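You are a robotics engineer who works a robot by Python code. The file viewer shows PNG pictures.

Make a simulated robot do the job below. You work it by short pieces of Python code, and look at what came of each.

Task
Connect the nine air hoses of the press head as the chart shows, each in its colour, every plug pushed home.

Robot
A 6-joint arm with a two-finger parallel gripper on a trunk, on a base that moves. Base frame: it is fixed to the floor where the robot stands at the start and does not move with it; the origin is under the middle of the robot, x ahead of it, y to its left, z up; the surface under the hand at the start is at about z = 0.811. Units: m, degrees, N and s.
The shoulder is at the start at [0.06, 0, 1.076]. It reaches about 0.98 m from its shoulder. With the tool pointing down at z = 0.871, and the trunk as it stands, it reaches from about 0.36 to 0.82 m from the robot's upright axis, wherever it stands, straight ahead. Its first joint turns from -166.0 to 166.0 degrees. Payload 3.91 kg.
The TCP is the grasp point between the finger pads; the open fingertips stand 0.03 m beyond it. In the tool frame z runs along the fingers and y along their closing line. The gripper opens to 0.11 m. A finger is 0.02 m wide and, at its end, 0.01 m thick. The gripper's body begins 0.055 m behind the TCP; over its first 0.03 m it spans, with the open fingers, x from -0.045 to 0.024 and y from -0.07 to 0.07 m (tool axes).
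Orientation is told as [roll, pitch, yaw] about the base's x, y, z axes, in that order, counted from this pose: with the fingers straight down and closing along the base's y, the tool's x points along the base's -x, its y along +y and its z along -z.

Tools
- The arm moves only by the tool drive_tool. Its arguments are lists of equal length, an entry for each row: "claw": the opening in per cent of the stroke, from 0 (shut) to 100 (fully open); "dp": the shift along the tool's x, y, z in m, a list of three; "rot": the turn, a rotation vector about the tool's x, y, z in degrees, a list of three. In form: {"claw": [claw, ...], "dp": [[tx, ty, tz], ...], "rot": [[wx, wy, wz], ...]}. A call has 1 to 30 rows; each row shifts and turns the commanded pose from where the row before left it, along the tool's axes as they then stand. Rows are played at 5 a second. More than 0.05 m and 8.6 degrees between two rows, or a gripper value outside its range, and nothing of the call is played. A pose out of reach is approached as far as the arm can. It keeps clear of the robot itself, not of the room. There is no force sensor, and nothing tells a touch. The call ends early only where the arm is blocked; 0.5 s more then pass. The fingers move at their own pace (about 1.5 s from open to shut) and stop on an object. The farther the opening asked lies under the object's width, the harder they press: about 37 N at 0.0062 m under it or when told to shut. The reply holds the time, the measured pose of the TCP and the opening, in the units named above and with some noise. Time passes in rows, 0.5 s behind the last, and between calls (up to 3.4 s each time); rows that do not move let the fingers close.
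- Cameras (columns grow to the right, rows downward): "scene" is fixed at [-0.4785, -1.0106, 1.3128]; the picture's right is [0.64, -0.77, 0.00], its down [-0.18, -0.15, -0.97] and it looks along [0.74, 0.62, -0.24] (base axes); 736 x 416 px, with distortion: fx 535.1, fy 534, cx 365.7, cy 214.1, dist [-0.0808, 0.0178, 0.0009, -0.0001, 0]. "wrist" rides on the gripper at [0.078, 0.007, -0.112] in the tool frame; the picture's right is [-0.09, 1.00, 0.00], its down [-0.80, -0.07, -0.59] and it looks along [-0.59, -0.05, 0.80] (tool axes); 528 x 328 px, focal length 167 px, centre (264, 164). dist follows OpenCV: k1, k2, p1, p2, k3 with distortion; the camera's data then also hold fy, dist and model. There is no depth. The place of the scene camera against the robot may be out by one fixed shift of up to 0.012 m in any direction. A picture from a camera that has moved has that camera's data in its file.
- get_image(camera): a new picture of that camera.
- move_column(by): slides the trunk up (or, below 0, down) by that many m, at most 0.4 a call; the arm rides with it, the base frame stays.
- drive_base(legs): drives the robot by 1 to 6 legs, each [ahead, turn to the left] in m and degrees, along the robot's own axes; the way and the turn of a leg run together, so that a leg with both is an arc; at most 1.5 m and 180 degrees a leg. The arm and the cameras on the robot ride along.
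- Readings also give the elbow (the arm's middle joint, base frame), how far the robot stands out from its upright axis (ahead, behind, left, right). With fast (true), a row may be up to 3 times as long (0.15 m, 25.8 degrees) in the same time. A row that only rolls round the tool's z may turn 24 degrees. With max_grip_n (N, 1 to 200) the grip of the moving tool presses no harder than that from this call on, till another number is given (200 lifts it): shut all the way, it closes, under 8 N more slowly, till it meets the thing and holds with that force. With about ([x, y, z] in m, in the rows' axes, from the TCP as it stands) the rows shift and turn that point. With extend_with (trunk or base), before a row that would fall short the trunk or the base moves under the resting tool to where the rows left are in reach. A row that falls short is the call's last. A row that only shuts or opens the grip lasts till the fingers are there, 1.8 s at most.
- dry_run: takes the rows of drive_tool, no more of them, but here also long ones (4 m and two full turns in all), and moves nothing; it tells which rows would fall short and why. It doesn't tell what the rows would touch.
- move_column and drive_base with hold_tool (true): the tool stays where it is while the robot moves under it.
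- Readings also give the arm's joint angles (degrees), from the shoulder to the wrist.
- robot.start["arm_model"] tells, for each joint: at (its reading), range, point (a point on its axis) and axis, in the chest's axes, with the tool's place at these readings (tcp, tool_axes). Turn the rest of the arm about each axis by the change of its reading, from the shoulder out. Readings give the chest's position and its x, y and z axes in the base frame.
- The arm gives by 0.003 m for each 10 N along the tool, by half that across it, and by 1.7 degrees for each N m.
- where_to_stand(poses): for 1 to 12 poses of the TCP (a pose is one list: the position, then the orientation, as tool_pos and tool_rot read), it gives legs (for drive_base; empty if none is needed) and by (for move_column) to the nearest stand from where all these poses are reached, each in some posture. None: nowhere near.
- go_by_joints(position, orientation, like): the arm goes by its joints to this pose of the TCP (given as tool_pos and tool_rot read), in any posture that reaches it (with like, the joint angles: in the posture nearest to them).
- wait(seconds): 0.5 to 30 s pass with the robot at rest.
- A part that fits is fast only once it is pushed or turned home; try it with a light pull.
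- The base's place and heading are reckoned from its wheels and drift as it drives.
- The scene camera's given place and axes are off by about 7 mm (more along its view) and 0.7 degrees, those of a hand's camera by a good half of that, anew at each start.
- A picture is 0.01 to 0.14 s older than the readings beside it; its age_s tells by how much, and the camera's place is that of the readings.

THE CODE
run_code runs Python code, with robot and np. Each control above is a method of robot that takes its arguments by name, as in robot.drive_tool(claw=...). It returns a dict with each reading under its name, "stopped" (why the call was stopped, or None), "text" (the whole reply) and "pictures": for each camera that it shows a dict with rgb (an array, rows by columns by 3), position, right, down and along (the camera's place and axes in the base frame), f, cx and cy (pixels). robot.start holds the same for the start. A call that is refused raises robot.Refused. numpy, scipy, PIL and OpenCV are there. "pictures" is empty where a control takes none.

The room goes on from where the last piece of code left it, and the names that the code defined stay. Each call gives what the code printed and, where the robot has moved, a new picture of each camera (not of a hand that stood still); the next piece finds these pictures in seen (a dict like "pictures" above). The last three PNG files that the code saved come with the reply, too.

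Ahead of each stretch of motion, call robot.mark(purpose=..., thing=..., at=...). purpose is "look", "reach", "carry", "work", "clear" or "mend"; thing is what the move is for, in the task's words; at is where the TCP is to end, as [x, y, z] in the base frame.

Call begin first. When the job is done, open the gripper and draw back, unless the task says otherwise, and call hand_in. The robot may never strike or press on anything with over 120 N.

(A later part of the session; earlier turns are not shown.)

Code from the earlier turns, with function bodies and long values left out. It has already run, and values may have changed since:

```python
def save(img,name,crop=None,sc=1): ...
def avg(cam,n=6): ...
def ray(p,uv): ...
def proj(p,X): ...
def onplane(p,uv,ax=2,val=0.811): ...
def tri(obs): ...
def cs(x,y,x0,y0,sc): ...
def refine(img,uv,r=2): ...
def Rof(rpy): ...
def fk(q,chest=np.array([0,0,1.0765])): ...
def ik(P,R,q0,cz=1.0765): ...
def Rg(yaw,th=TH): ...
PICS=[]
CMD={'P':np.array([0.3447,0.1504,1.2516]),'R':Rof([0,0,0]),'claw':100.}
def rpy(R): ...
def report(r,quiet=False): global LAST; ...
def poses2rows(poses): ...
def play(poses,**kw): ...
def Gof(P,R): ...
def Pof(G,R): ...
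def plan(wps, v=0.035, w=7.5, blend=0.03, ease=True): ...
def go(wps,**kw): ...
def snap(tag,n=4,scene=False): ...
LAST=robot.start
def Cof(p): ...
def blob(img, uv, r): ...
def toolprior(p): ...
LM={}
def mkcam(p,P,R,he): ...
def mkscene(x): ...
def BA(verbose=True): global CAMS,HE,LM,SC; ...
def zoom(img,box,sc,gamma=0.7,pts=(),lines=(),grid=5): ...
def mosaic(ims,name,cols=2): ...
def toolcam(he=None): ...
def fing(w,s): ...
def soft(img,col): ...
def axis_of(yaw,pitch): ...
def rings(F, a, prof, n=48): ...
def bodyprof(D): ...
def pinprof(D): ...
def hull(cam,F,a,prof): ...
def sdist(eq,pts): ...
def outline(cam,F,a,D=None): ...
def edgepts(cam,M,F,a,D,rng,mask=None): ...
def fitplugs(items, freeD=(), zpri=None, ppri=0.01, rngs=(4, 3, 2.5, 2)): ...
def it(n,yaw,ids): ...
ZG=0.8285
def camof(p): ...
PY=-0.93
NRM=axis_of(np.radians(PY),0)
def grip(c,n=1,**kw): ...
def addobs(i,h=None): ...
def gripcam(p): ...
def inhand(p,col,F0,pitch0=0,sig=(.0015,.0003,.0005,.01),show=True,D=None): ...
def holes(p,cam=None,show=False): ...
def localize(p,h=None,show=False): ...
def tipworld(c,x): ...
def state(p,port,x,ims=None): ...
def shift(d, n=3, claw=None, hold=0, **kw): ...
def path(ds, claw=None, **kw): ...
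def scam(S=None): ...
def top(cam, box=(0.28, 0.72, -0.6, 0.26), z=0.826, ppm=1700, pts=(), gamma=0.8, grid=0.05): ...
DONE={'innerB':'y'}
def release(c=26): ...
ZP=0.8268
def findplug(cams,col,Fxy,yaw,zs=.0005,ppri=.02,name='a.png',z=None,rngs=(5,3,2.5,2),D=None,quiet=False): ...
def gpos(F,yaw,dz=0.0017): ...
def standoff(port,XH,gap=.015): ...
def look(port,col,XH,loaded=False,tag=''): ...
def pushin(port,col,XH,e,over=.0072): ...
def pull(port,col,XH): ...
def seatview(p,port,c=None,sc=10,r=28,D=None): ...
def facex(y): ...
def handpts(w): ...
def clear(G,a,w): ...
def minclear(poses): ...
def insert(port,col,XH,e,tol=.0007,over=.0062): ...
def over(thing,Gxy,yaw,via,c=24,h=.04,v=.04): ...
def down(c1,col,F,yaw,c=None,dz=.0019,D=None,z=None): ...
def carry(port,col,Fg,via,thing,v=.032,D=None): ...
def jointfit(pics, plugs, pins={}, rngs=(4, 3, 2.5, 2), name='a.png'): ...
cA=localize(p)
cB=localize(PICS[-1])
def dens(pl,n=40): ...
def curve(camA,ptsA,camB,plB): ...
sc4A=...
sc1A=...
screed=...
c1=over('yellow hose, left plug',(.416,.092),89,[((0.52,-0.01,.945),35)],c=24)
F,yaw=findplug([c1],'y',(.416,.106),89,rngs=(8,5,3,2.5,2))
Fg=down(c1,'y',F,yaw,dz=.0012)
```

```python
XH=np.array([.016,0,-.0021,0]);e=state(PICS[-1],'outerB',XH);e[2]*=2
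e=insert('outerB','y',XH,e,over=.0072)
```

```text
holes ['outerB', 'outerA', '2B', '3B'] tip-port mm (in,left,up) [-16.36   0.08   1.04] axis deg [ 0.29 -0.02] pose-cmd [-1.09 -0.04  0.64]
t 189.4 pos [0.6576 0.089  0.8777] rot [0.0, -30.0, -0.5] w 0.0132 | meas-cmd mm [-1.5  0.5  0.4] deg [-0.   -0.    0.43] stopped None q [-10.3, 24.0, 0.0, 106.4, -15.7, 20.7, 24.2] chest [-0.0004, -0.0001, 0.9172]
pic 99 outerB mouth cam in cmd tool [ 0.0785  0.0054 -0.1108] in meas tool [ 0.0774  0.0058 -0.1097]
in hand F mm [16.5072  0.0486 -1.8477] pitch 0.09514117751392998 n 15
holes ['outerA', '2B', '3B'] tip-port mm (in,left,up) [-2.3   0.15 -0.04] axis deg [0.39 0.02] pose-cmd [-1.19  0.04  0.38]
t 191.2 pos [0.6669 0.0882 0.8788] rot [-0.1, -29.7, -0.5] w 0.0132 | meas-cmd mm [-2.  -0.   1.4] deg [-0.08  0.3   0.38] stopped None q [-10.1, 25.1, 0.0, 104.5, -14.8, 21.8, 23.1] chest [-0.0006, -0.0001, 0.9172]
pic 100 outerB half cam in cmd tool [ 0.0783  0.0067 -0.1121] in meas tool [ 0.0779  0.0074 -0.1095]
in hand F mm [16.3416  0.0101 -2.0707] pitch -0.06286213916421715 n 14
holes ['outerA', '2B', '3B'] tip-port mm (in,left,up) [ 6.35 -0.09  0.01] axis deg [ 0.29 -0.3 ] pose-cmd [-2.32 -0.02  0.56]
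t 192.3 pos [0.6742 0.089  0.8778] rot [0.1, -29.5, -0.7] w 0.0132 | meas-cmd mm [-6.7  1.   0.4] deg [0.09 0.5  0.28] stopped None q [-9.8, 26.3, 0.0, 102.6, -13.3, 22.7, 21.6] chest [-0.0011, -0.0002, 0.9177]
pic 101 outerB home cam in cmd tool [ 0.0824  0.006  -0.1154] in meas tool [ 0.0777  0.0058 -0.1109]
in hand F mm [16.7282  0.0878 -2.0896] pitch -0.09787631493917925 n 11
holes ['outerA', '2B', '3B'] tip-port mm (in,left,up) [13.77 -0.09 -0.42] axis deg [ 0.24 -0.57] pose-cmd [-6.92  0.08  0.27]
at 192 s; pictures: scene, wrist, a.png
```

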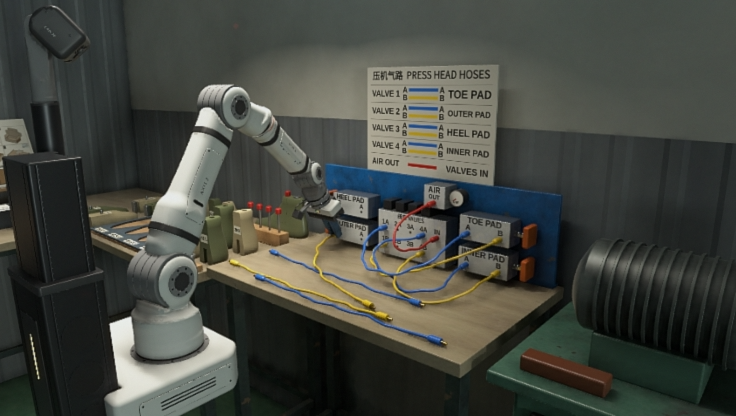

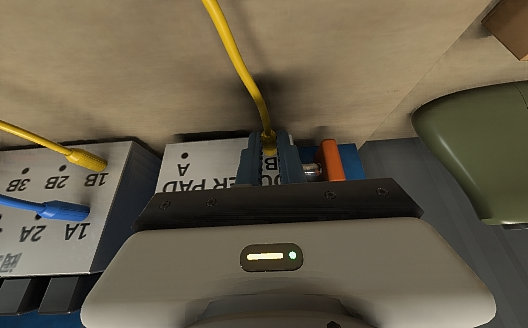

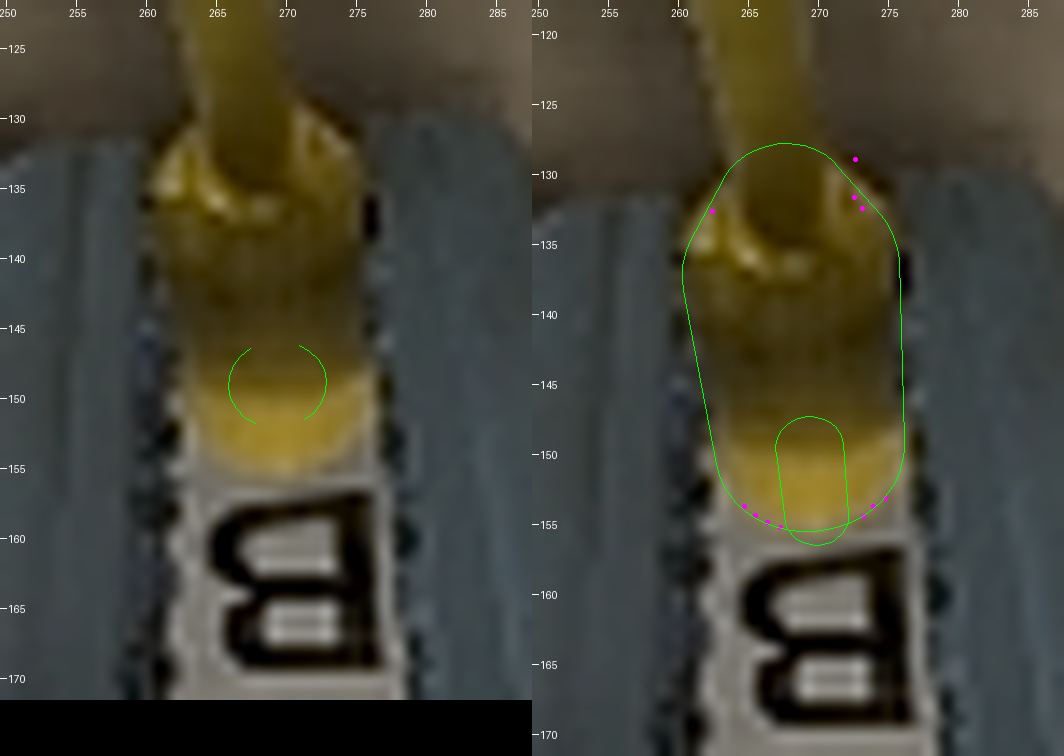

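```python
e,x=pull('outerB','y',XH)
mosaic(seatview(PICS[-1],'1A')+seatview(PICS[-1],'1B'),'b.png')
S=scam();top(S).save('c.png')
```

```text
t 193.1 pos [0.6745 0.0878 0.8795] rot [0.1, -30.5, -0.8] w 0.0132 | meas-cmd mm [ 2.7 -0.4  2.1] deg [ 0.08 -0.5   0.18] stopped None q [-10.0, 25.7, 0.0, 103.7, -14.9, 21.1, 23.2] chest [0.0005, -0.0005, 0.9168]
pic 102 outerB pull cam in cmd tool [ 0.078   0.0062 -0.1092] in meas tool [ 0.0804  0.0069 -0.1093]
in hand F mm [16.7858  0.0704 -2.0639] pitch -0.08555322616450772 n 11
holes ['outerA', '2B', '3B'] tip-port mm (in,left,up) [13.73 -0.1  -0.1 ] axis deg [0.22 0.44] pose-cmd [ 2.12 -0.08  0.08]
at 193 s; pictures: scene, wrist, a.png, b.png, c.png
```

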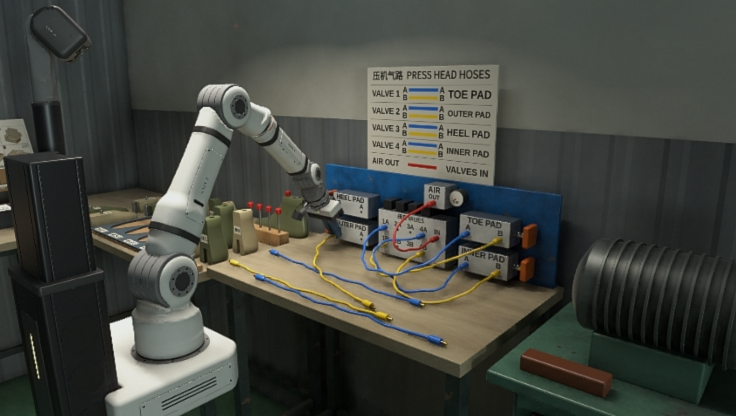

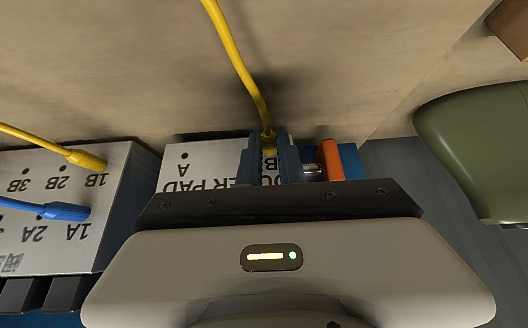

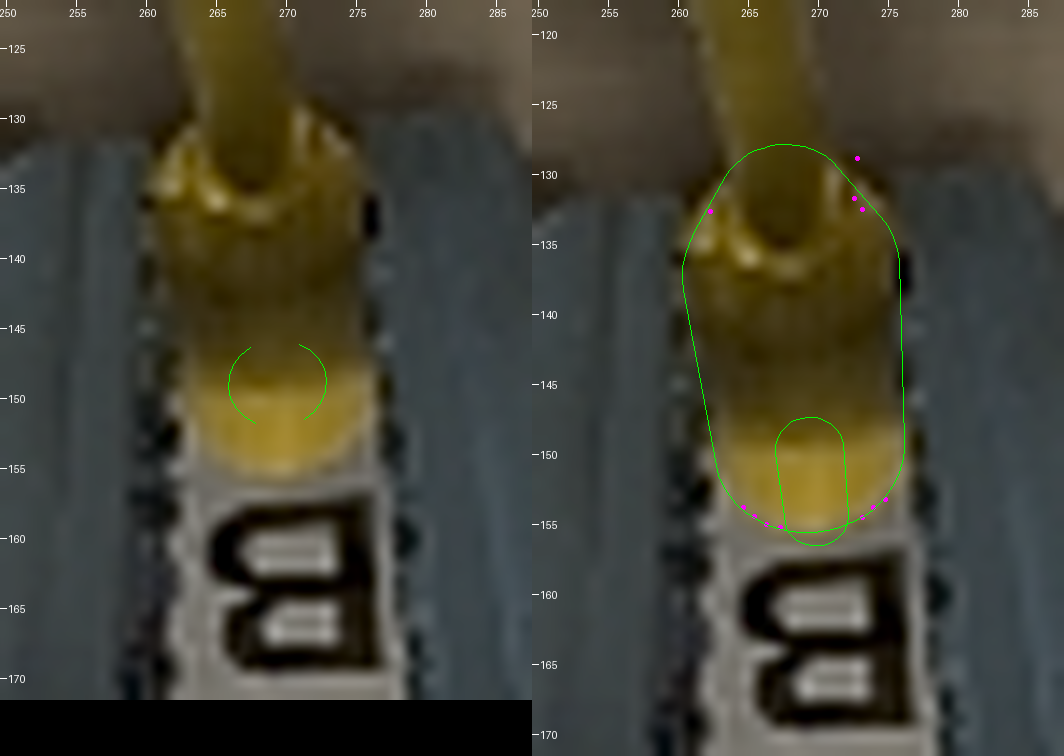

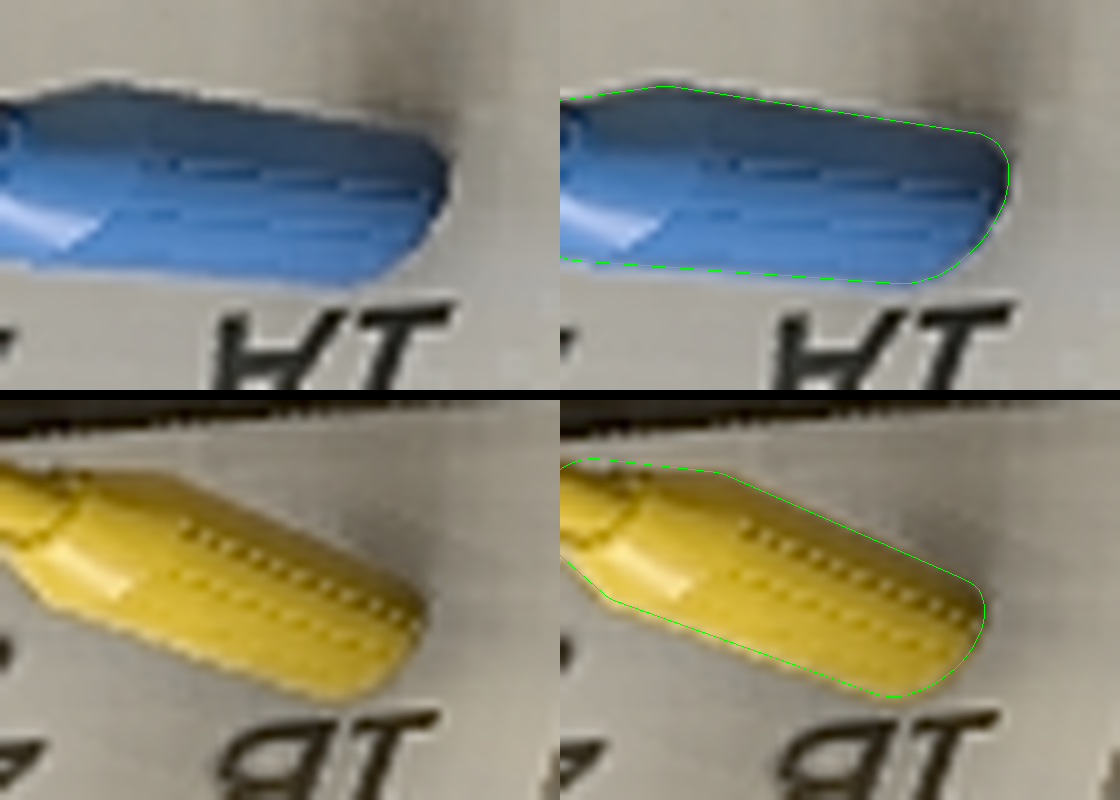

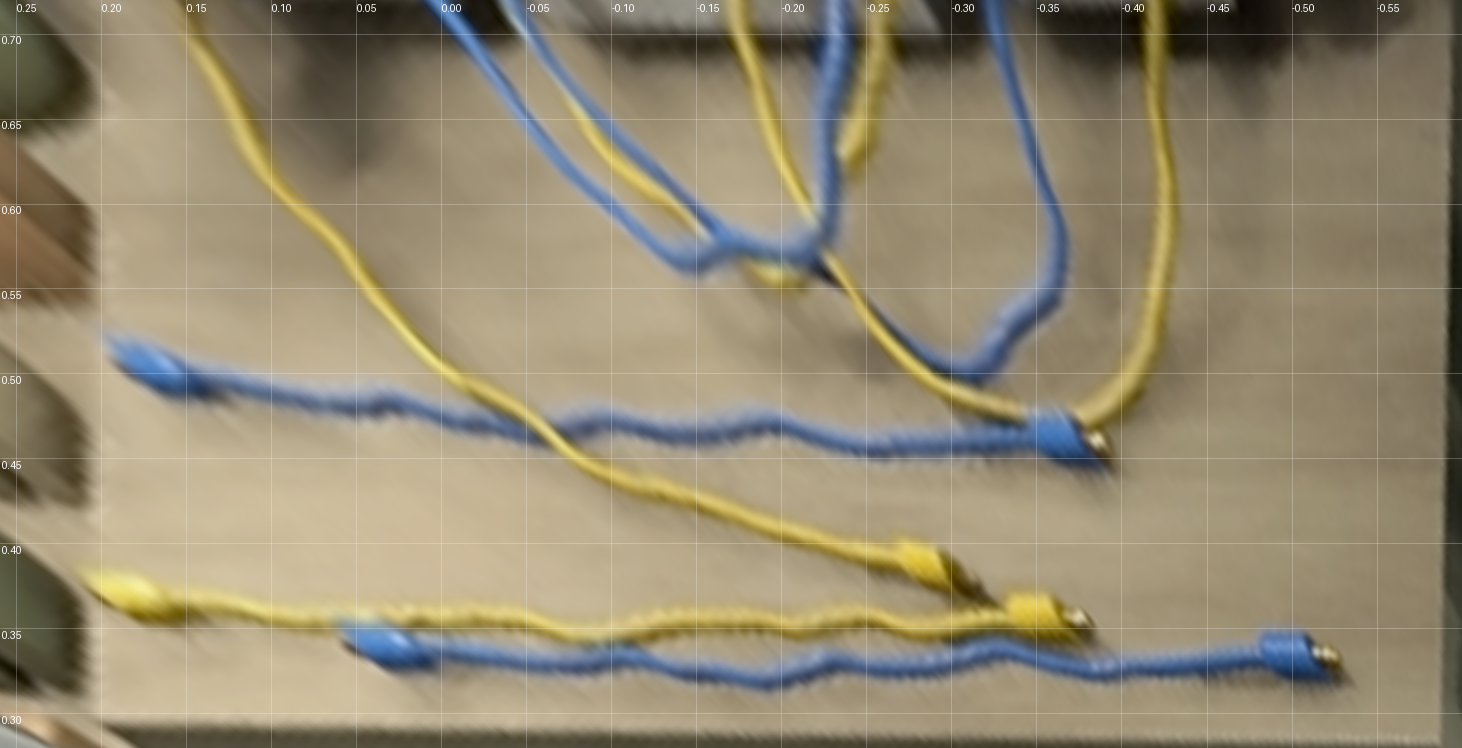

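```python
DONE['outerB']='y'
def jcheck(ps,show=True):
    q=np.array(LAST['joint angles']);Q=[]
    for P,R,c in ps:
        q,er=ik(P,R,q,.917);Q.append(q)
    Q=np.array(Q);d=np.abs(np.diff(Q,axis=0)).max(0)
    print('q min',Q.min(0).round(),'max',Q.max(0).round(),'max step',d.round())
    return Q
G0=Gof(CMD['P'],CMD['R'])
Gp=np.array([.386,-.284,ZG+.04])-axis_of(np.radians(-104),0)*.006
wps=[(G0+[-.022,0,.036],(0,-30,PY),20),((0.54,-0.03,.95),(0,-30,-25),22),((0.41,-0.23,.915),(0,-30,-85),22),(Gp,(0,-30,-104),22)]
ps=plan(wps,v=.04,blend=.05);Q=jcheck(ps);print(Q.round())
```

```text
q min [-10.  -1.   0. 104. -42.  23.  23.] max [ 25.  24.   0. 128. -14.  47. 109.] max step [3. 4. 0. 4. 3. 2. 7.]
[[-10.  24.   0. 104. -14.  23.  23.]
 [-10.  21.   0. 106. -14.  25.  23.]
 [ -9.  16.   0. 110. -17.  26.  29.]
 [ -8.  12.   0. 114. -21.  27.  35.]
 [ -6.   8.   0. 117. -23.  29.  40.]
 [ -5.   4.   0. 120. -25.  31.  44.]
 [ -3.   1.   0. 122. -27.  33.  49.]
 [ -1.  -0.   0. 124. -29.  35.  55.]
 [  1.  -1.   0. 125. -32.  36.  62.]
 [  3.  -1.   0. 126. -35.  38.  69.]
 [  5.  -1.   0. 127. -36.  39.  74.]
 [  8.  -1.   0. 128. -38.  41.  79.]
 [ 11.  -1.   0. 128. -39.  42.  84.]
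 [ 14.  -0.   0. 128. -39.  44.  88.]
 [ 17.   1.   0. 128. -40.  45.  92.]
 [ 20.   3.   0. 127. -41.  46.  97.]
 [ 22.   6.   0. 127. -42.  46. 103.]
 [ 24.   9.   0. 126. -42.  47. 107.]
 [ 25.  10.   0. 126. -42.  47. 109.]]
at 193 s; pictures: none, as the robot has not moved
```

```python
release(20)
robot.mark(purpose='reach',thing='yellow hose, right plug',at=list(Pof([.386,-.284,ZG],Rg(-104))))
go(wps,v=.04,blend=.05)
p=snap('over y2R');c1=localize(p)
top(c1,(0.31,0.48,-0.40,-0.20),ppm=4500,grid=.01,z=ZP).save('b.png')
F,yaw=findplug([c1],'y',(.381,-.298),-104,rngs=(8,5,3,2.5,2))
```

```text
t 194.3 pos [0.6714 0.0889 0.8775] rot [0.2, -30.2, -0.7] w 0.0221 | meas-cmd mm [-0.4  0.7  0.1] deg [ 0.17 -0.2   0.33] stopped None q [-10.0, 25.6, 0.0, 103.9, -14.4, 21.4, 22.7] chest [-0.0, -0.0002, 0.9173]
t 198.6 pos [ 0.3904 -0.2653  0.8906] rot [0.4, -29.8, -104.2] w 0.0243 | meas-cmd mm [-0.2  0.3 -0.4] deg [ 0.11 -0.39 -0.  ] stopped None q [25.2, 9.7, 0.0, 125.6, -42.1, 46.6, 108.9] chest [-0.0, 0.0, 0.9173]
pic 103 over y2R cam in cmd tool [ 0.0784  0.0083 -0.1104] in meas tool [ 0.0785  0.0089 -0.1103]
F [ 0.3816 -0.3032  0.8267] yaw -104.6 pitch -0.8 bias 0.29 n [54] rms 0.17
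at 199 s; pictures: scene, wrist, b.png, a.png
```

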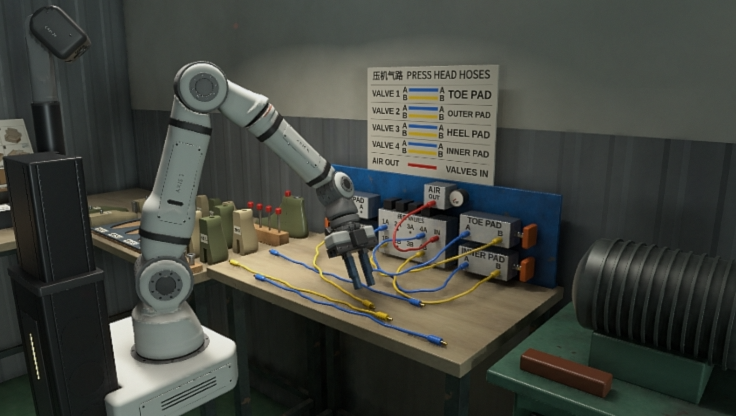

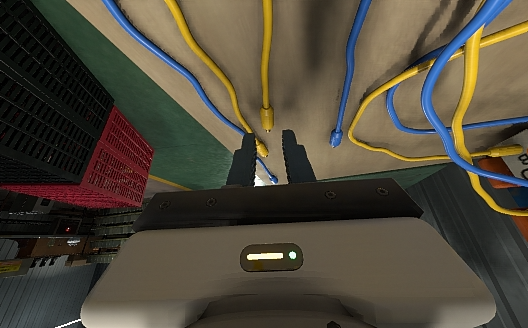

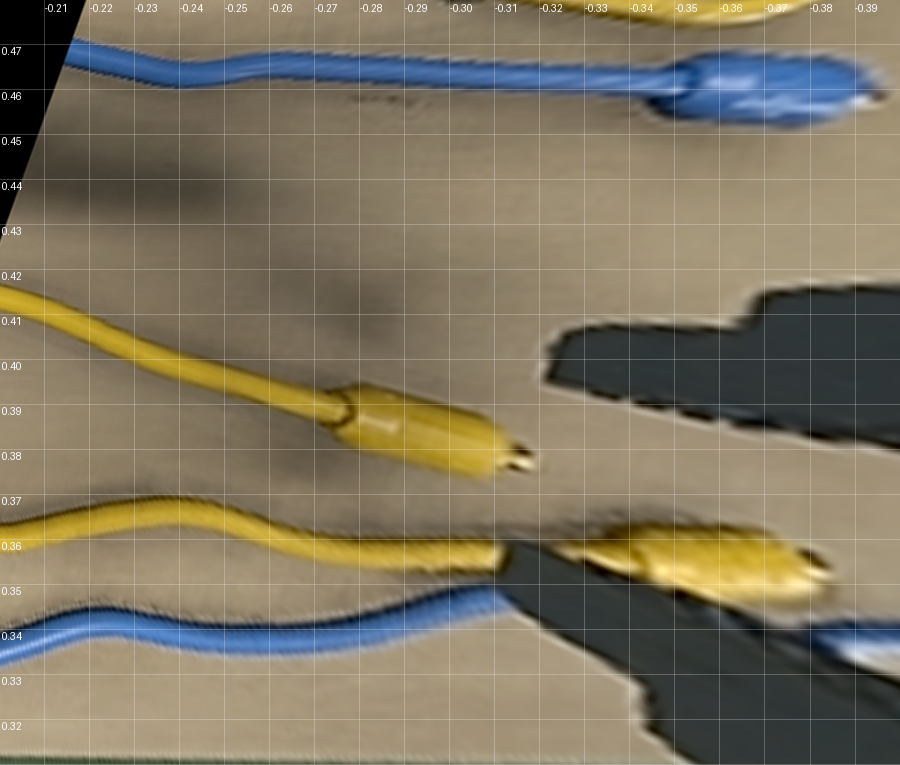

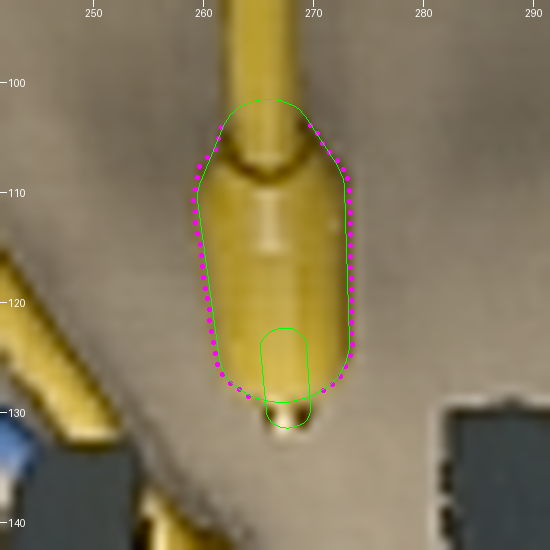

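```python
def carry2(port,col,Fg,via,thing,v=.032):
    grip(0)
    p=snap('gripped');x,im=inhand(p,col,[Fg[0],0,Fg[2]],sig=(.003,.0003,.0003,.01));im.save('b.png')
    XH=np.array([x[0]+{'y':-.0003,'b':.0002,'r':0}[col],0,x[2],0])
    if not(.0115<XH[0]<.019) or LAST['grip_width']<.009: print('BAD GRIP');return None,None
    Gs=standoff(port,XH);G0=Gof(CMD['P'],CMD['R']);y0=rpy(CMD['R'])[2]
    robot.mark(purpose='carry',thing=thing,at=list(Pof(LM[port]-NRM*XH[0],Rg(PY))))
    ps=plan([(G0+[0,0,.03]-axis_of(np.radians(y0),0)*.008,(0,-30,y0*.97),0)]+[(g,(0,-30,y),0) for g,y in via],v=v,w=7.5,blend=.03)
    sv=dict(CMD);CMD['P'],CMD['R']=ps[-1][0].copy(),ps[-1][1].copy()
    CMD.update(sv)
    print(minclear(ps));jcheck(ps);play(ps)
    return XH,Gs
print(c1['P']-CMD['P'])
Fg=down(c1,'y',F,yaw,c=20,dz=.0012)
if abs(Fg[0]-.0145)<.0025 and abs(Fg[1])<.004:
    XH,Gs=carry2('2B','y',Fg,[((0.445,-0.19,.935),-68),((0.535,-0.137,.96),-24),((0.625,-0.137,.94),-2),((0.648,-0.137,.90),PY)],'yellow hose, right plug, to valve 2B')
    p=snap('above 2B');S=scam();mosaic([zoom(S['rgb'],(290,190,450,310),8,.8,grid=0)],'c.png',1)
```

```text
[ 0.0006 -0.     -0.0006]
t 200.0 pos [ 0.3894 -0.2759  0.8512] rot [0.1, -29.9, -104.6] w 0.0222 | meas-cmd mm [0.9 0.6 0.7] deg [ 0.07 -0.11  0.  ] stopped None q [26.7, 14.4, 0.0, 127.1, -47.0, 41.7, 114.6] chest [-0.0002, -0.0001, 0.9174]
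pic 104 at plug cam in cmd tool [ 0.0781  0.0081 -0.1108] in meas tool [ 0.0779  0.0074 -0.1096]
F [ 0.3811 -0.3047  0.8252] yaw -104.8 pitch -0.6 bias 0.32 n [55, 56] rms 0.19
F in grip frame [16.4564 -0.9547 -2.5978] G real [ 0.3861 -0.289   0.8279]
t 200.5 pos [ 0.3872 -0.2756  0.852 ] rot [0.0, -30.0, -104.4] w 0.0136 | meas-cmd mm [-1.3  0.9  1.5] deg [-0.    0.    0.15] stopped None q [26.6, 14.4, 0.0, 127.2, -47.0, 41.9, 114.6] chest [-0.0003, -0.0001, 0.9173]
pic 105 gripped cam in cmd tool [ 0.0786  0.0066 -0.1122] in meas tool [ 0.0788  0.0084 -0.1106]
in hand F mm [16.6307  0.4375 -2.5506] pitch 0.20028534646037272 n 14
{'tip': 40, 'finger': 53, 'root': 81, 'rail': 73, 'lump': 52, 'cam': 177, 'wrist': 110}
q min [ 13.  -2.   0. 106. -46.  27. -28.] max [ 26.  19.   0. 128.  17.  44. 113.] max step [ 3.  4.  0.  4.  8.  3. 14.]
t 204.6 pos [ 0.6342 -0.138   0.9227] rot [0.0, -30.0, -0.8] w 0.0136 | meas-cmd mm [-0.8 -1.2  0.2] deg [ 0.   -0.    0.13] stopped None q [16.1, 19.1, 0.0, 106.0, 17.2, 26.7, -28.8] chest [-0.0001, -0.0002, 0.9173]
pic 106 above 2B cam in cmd tool [ 0.0778  0.0055 -0.1108] in meas tool [ 0.0772  0.007  -0.1103]
at 205 s; pictures: scene, wrist, a.png, b.png, c.png
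```

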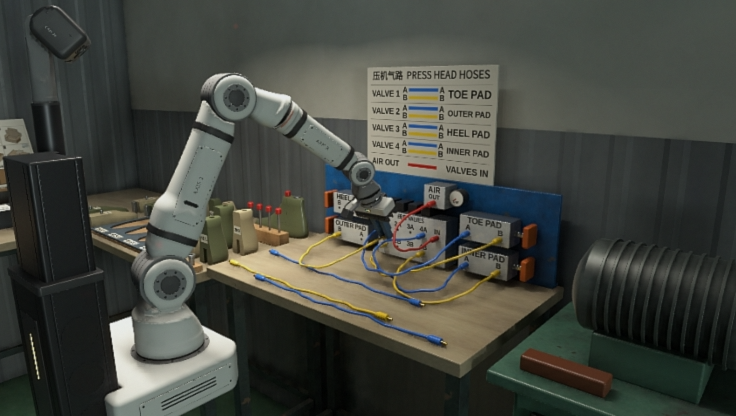

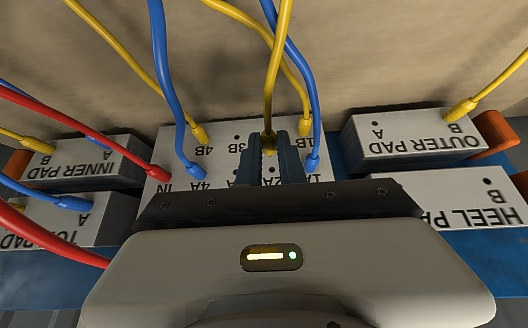

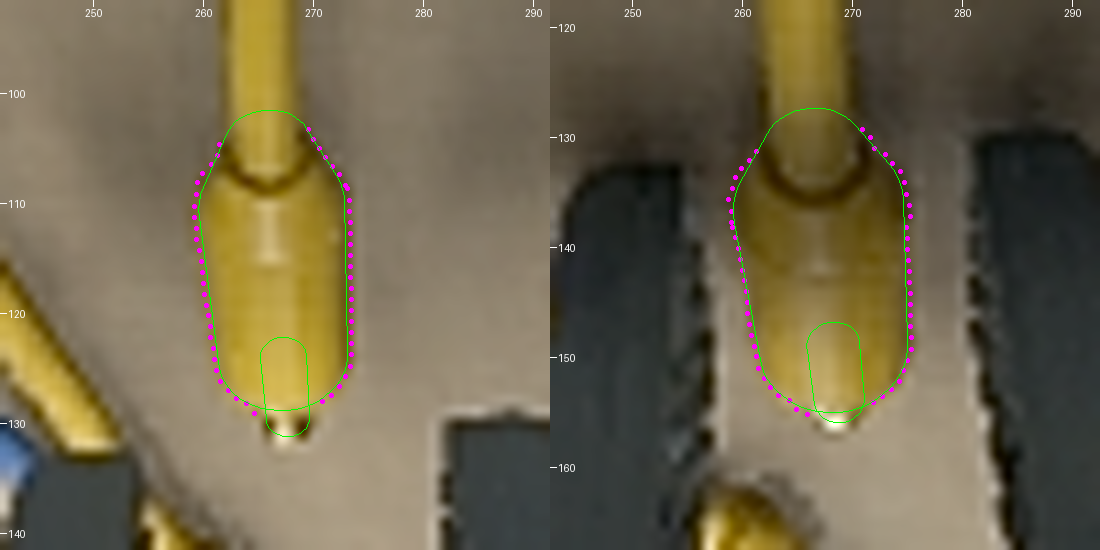

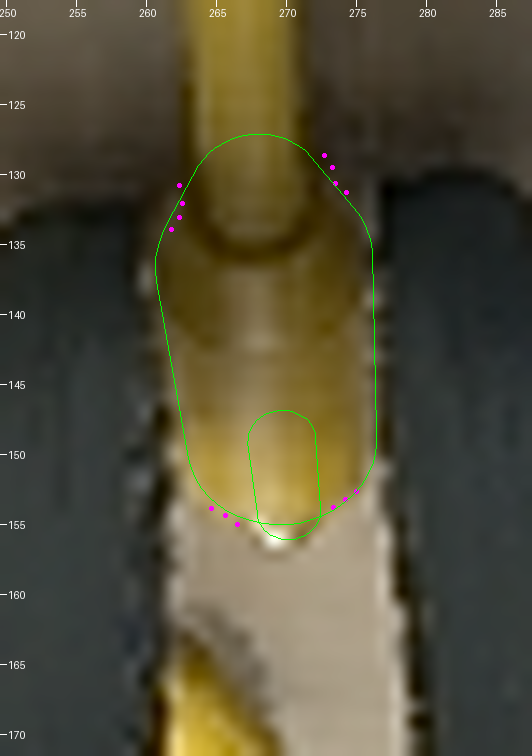

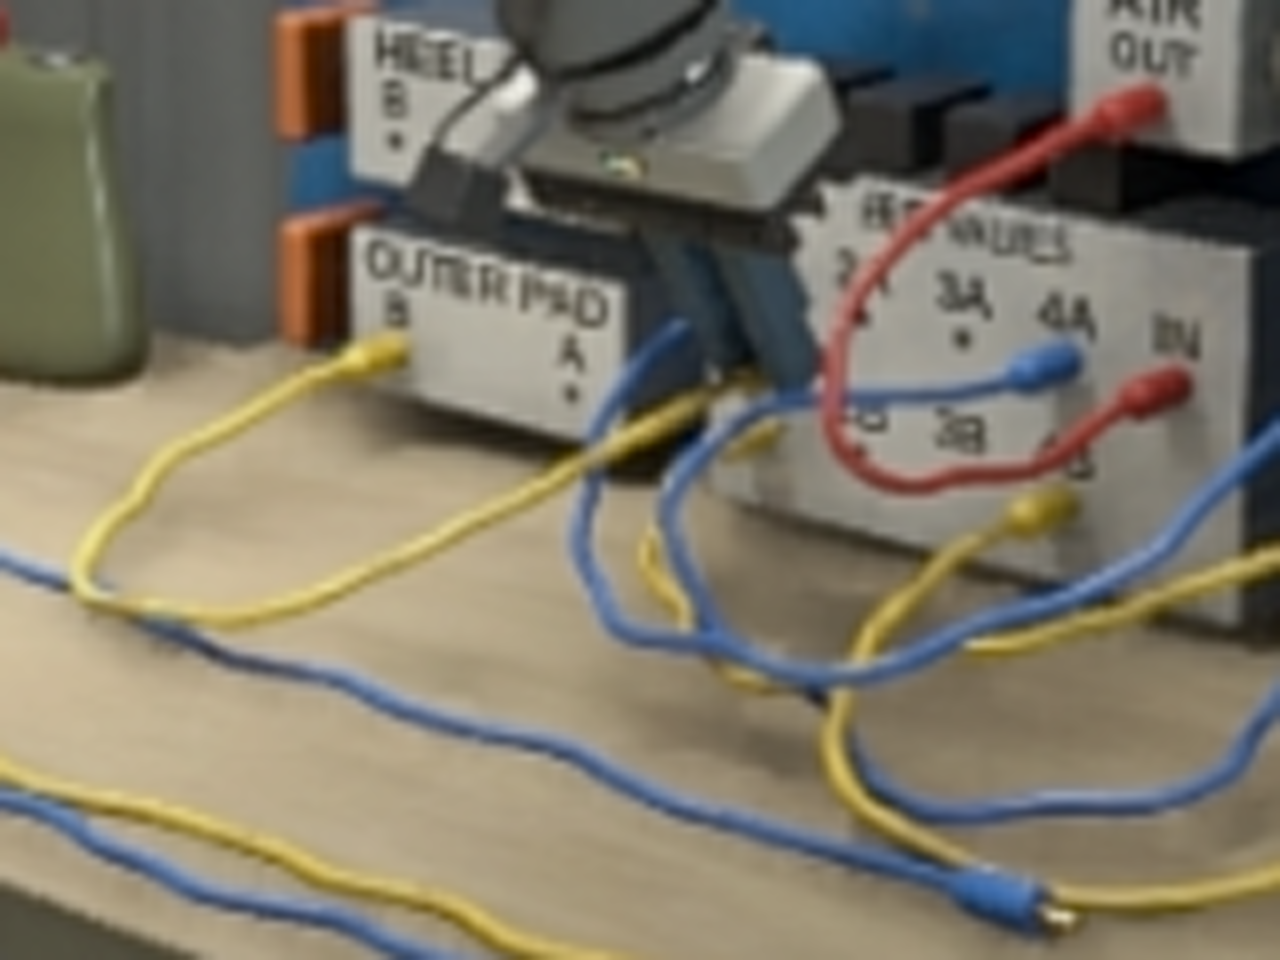

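```python
XH=np.array([.0155,0,-.0018,0]);Gs=standoff('2B',XH,.014)
go([(Gs-NRM*.004+[0,0,.002],(0,-30,PY),0),(Gs,(0,-30,PY),0)],v=.014,blend=.004)
e,x=look('2B','y',XH)
```

```text
t 206.2 pos [ 0.6419 -0.1364  0.882 ] rot [0.1, -30.0, -0.8] w 0.0136 | meas-cmd mm [-1.1  0.3  0.7] deg [ 0.09 -0.    0.18] stopped None q [15.7, 23.2, 0.0, 107.1, 20.4, 21.8, -32.0] chest [-0.0001, -0.0002, 0.9173]
pic 107 2B  cam in cmd tool [ 0.0788  0.0061 -0.1105] in meas tool [ 0.0781  0.0063 -0.1093]
in hand F mm [15.3782  0.0194 -1.7759] pitch 0.05529051918669575 n 14
holes ['outerA', '2B', '3B'] tip-port mm (in,left,up) [-14.32   0.43   0.37] axis deg [0.17 0.04] pose-cmd [-0.31  0.35  0.36]
at 206 s; pictures: scene, wrist, a.png
```

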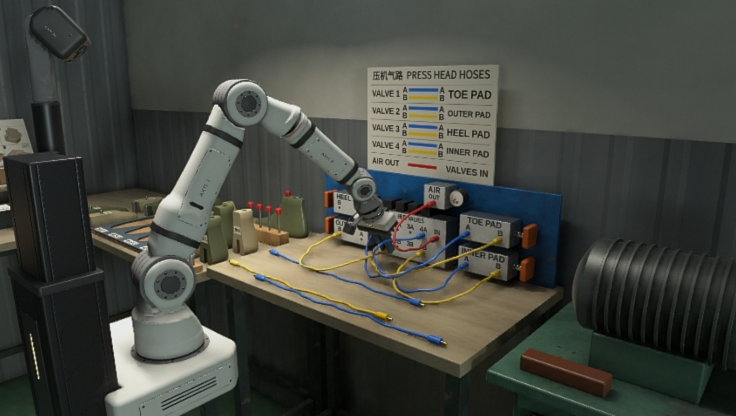

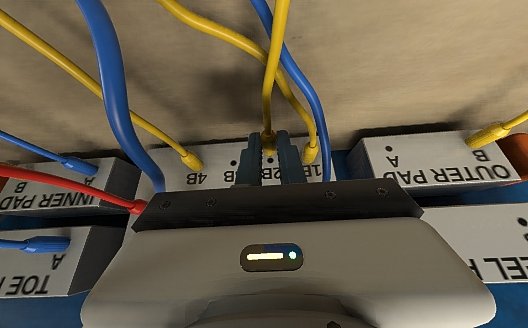

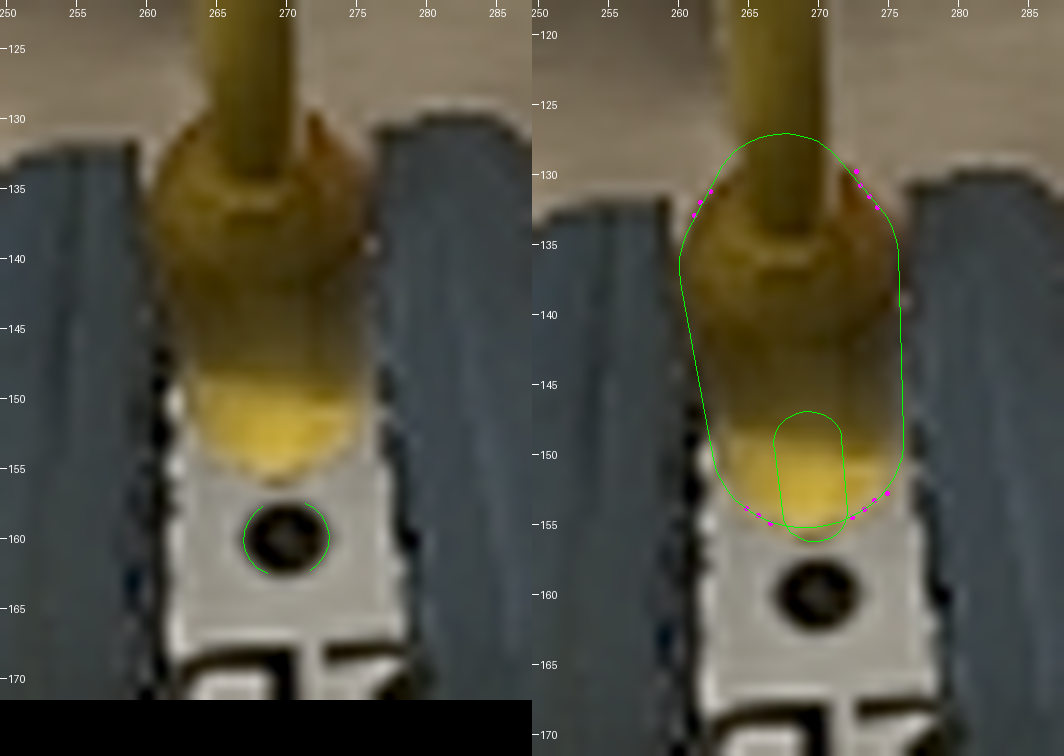

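```python
e[1]-=.0002;e[2]*=1.5
e=insert('2B','y',XH,e,over=.0072)
```

```text
t 207.2 pos [ 0.6554 -0.1359  0.8815] rot [0.1, -30.0, -0.8] w 0.0136 | meas-cmd mm [0.2 1.2 0.4] deg [ 0.09 -0.    0.18] stopped None q [15.4, 24.7, 0.0, 104.7, 19.2, 22.5, -30.5] chest [0.0001, -0.0002, 0.9173]
pic 108 2B mouth cam in cmd tool [ 0.0773  0.0057 -0.1103] in meas tool [ 0.0777  0.005  -0.11  ]
in hand F mm [15.6254 -0.0462 -1.7338] pitch 0.03338264152870989 n 14
holes ['outerA', '3B'] tip-port mm (in,left,up) [-1.66  0.14 -0.16] axis deg [0.15 0.08] pose-cmd [0.23 0.24 0.03]
t 208.6 pos [ 0.6639 -0.1374  0.8818] rot [-0.1, -29.7, -0.7] w 0.0136 | meas-cmd mm [-0.4 -0.1  0.6] deg [-0.08  0.3   0.18] stopped None q [15.1, 25.6, 0.0, 103.0, 17.9, 23.5, -29.1] chest [-0.0001, -0.0003, 0.9173]
pic 109 2B half cam in cmd tool [ 0.0778  0.0063 -0.112 ] in meas tool [ 0.0783  0.0067 -0.1109]
in hand F mm [15.5209 -0.0036 -1.7155] pitch 0.05386038987428105 n 12
holes ['outerA', '3B'] tip-port mm (in,left,up) [ 5.91 -0.01  0.19] axis deg [ 0.19 -0.3 ] pose-cmd [-1.35  0.2   0.45]
t 209.8 pos [ 0.6717 -0.1366  0.8825] rot [0.2, -29.3, -0.7] w 0.0136 | meas-cmd mm [-6.   0.9  1.3] deg [0.18 0.7  0.33] stopped None q [14.9, 26.9, 0.0, 100.9, 16.8, 24.7, -27.8] chest [-0.0006, 0.0003, 0.917]
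pic 110 2B home cam in cmd tool [ 0.0815  0.0051 -0.1157] in meas tool [ 0.0783  0.0051 -0.1105]
in hand F mm [15.3789 -0.0002 -1.6572] pitch 0.14625133314768068 n 14
holes ['outerA', '3B'] tip-port mm (in,left,up) [13.71 -0.11  0.1 ] axis deg [ 0.27 -0.71] pose-cmd [-6.97  0.14  0.57]
at 210 s; pictures: scene, wrist, a.png
```

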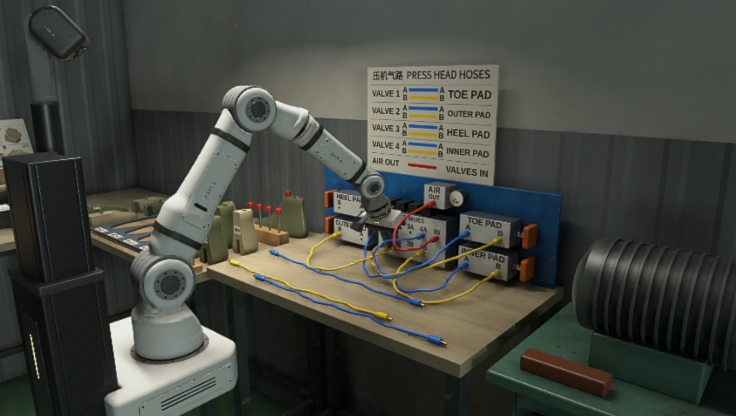

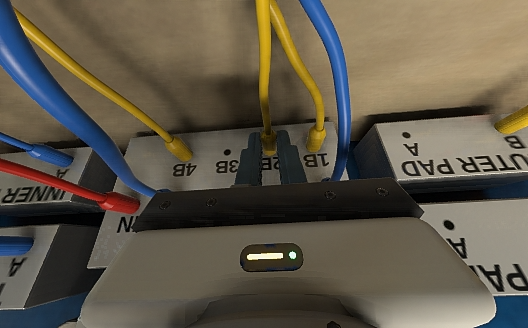

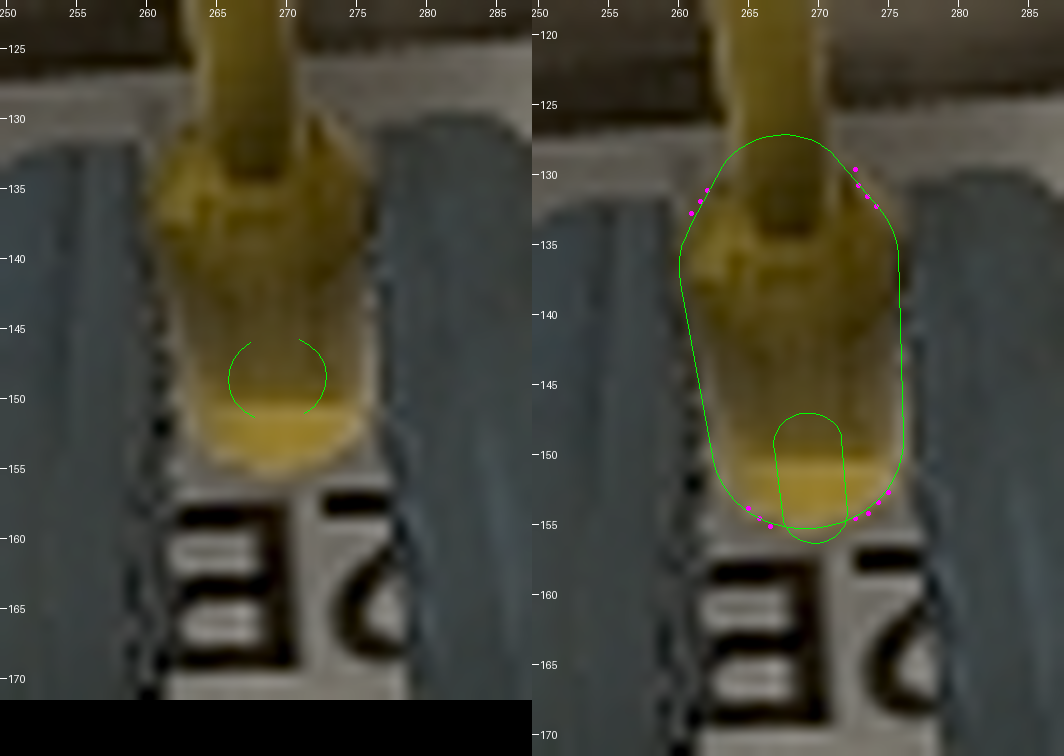

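```python
e,x=pull('2B','y',XH)
S=scam();top(S).save('c.png')
if e[0]>.012:
    DONE['2B']='y'
    release(19)
    c1=over('yellow hose, left plug',(.368,.174),89,[((0.635,-0.135,.945),0),((0.53,-0.03,.96),32),((0.39,0.135,.91),80)],c=22)
    F,yaw=findplug([c1],'y',(.3685,.188),89,rngs=(8,5,3,2.5,2))
```

```text
t 210.8 pos [ 0.6713 -0.1366  0.882 ] rot [-0.2, -30.2, -0.7] w 0.0136 | meas-cmd mm [2.7 0.8 0.8] deg [-0.18 -0.2   0.13] stopped None q [15.0, 26.3, 0.0, 102.1, 18.2, 23.3, -29.3] chest [0.0009, -0.0001, 0.9179]
pic 111 2B pull cam in cmd tool [ 0.0757  0.0065 -0.1081] in meas tool [ 0.078   0.0057 -0.1091]
in hand F mm [15.4313 -0.0189 -1.7172] pitch 0.08658246223335807 n 15
holes ['outerA', '3B'] tip-port mm (in,left,up) [13.72 -0.03  0.21] axis deg [0.2  0.22] pose-cmd [2.18 0.11 0.21]
t 211.5 pos [ 0.6686 -0.1369  0.8829] rot [0.4, -29.9, -0.8] w 0.0207 | meas-cmd mm [0.  0.5 1.7] deg [0.35 0.09 0.33] stopped None q [15.1, 26.2, 0.0, 102.0, 18.6, 23.8, -29.5] chest [-0.0004, 0.0001, 0.9176]
{'tip': 13, 'finger': 27, 'root': 54, 'rail': 46, 'lump': 26, 'cam': 150, 'wrist': 63}
t 215.4 pos [0.3668 0.155  0.892 ] rot [-0.4, -30.0, 89.3] w 0.0245 | meas-cmd mm [-0.9 -0.   1. ] deg [-0.01 -0.35  0.1 ] stopped None q [-9.8, -0.9, 0.0, 138.5, 43.7, 45.2, -111.8] chest [-0.0007, 0.0001, 0.9176]
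pic 112 over yellow hose, left plug cam in cmd tool [ 0.0785  0.0073 -0.1132] in meas tool [ 0.0789  0.0063 -0.1124]
F [0.368  0.1871 0.8267] yaw 88.0 pitch -1.1 bias 0.28 n [59] rms 0.23
at 215 s; pictures: scene, wrist, c.png, b.png, a.png
```

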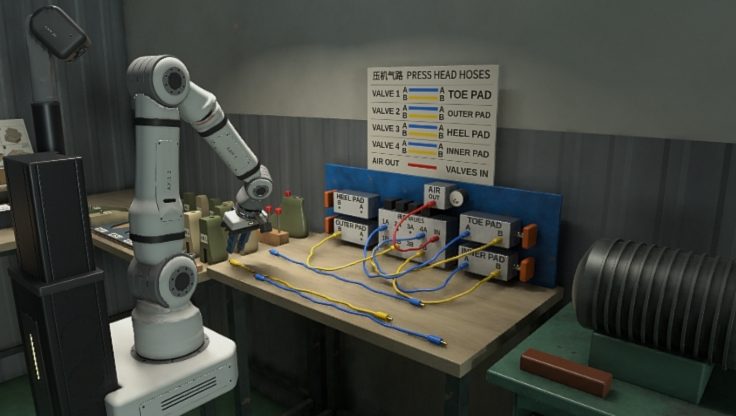

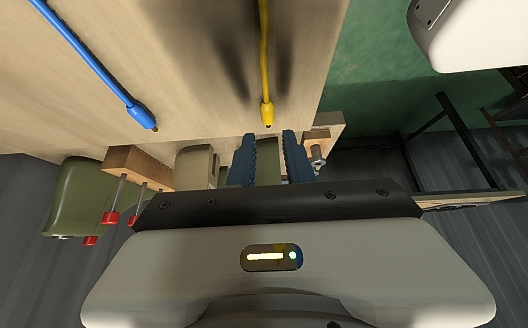

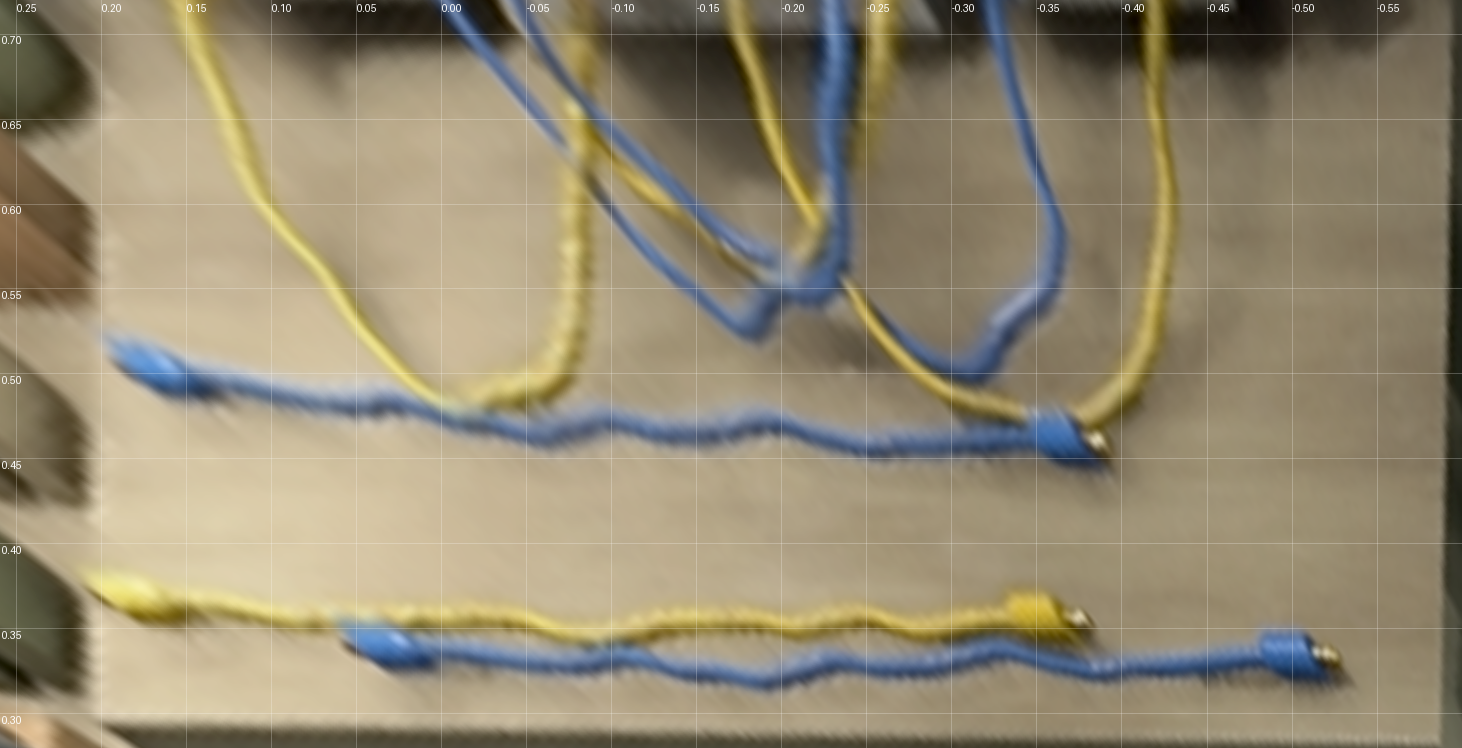

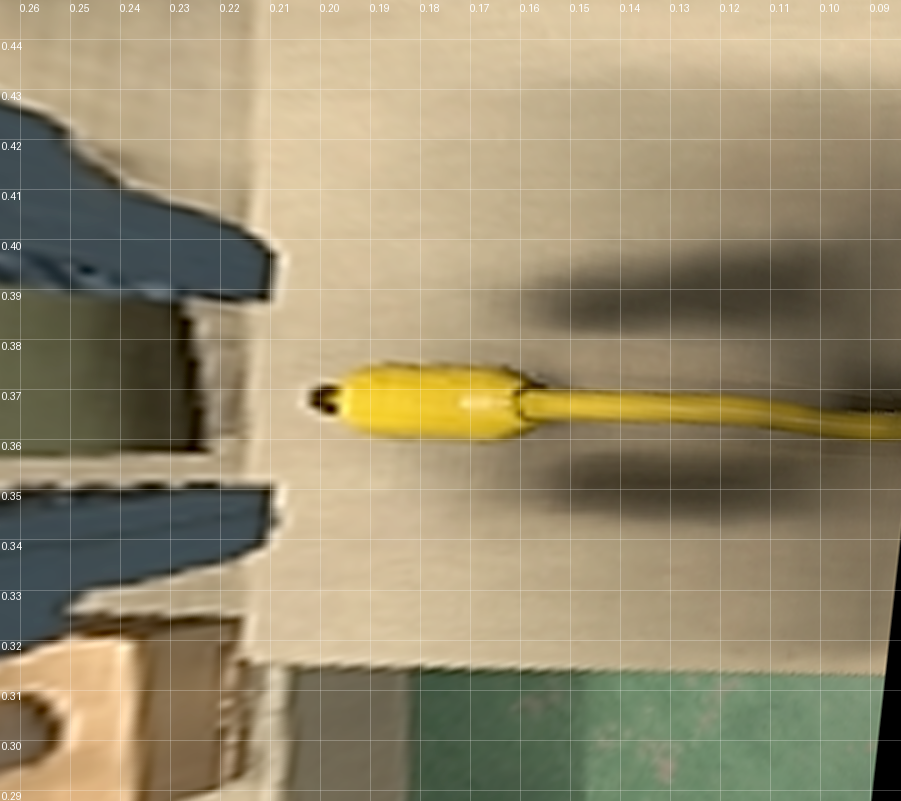

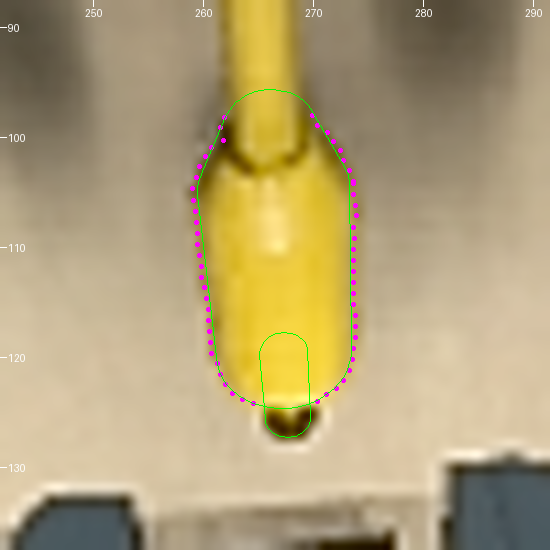

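```python
print(c1['P']-CMD['P'])
CMD['P']=CMD['P']+[0,0,.0004]
Fg=down(c1,'y',F,yaw,dz=.0012)
if abs(Fg[0]-.0145)<.0025 and abs(Fg[1])<.004:
    XH,e=carry('heelB','y',Fg,[((0.47,0.155,.925),54),((0.585,0.11,.945),14)],'yellow hose, left plug, to HEEL PAD B')
```

```text
[-0.0005 -0.0004  0.0006]
t 216.6 pos [0.3666 0.1582 0.8512] rot [-0.2, -29.9, 88.5] w 0.0245 | meas-cmd mm [-0.5 -1.4  0.7] deg [-0.11 -0.17  0.39] stopped None q [-10.5, 4.4, 0.0, 141.3, 50.7, 39.1, -119.6] chest [-0.0007, 0.0001, 0.9176]
pic 113 at plug cam in cmd tool [ 0.08    0.0052 -0.1125] in meas tool [ 0.0793  0.0055 -0.111 ]
F [0.3678 0.1884 0.8255] yaw 88.4 pitch -1.4 bias 0.3 n [57, 56] rms 0.22
F in grip frame [17.0026  0.2039 -2.599 ] G real [0.3676 0.1714 0.8281]
at 217 s; pictures: scene, wrist, a.png
```

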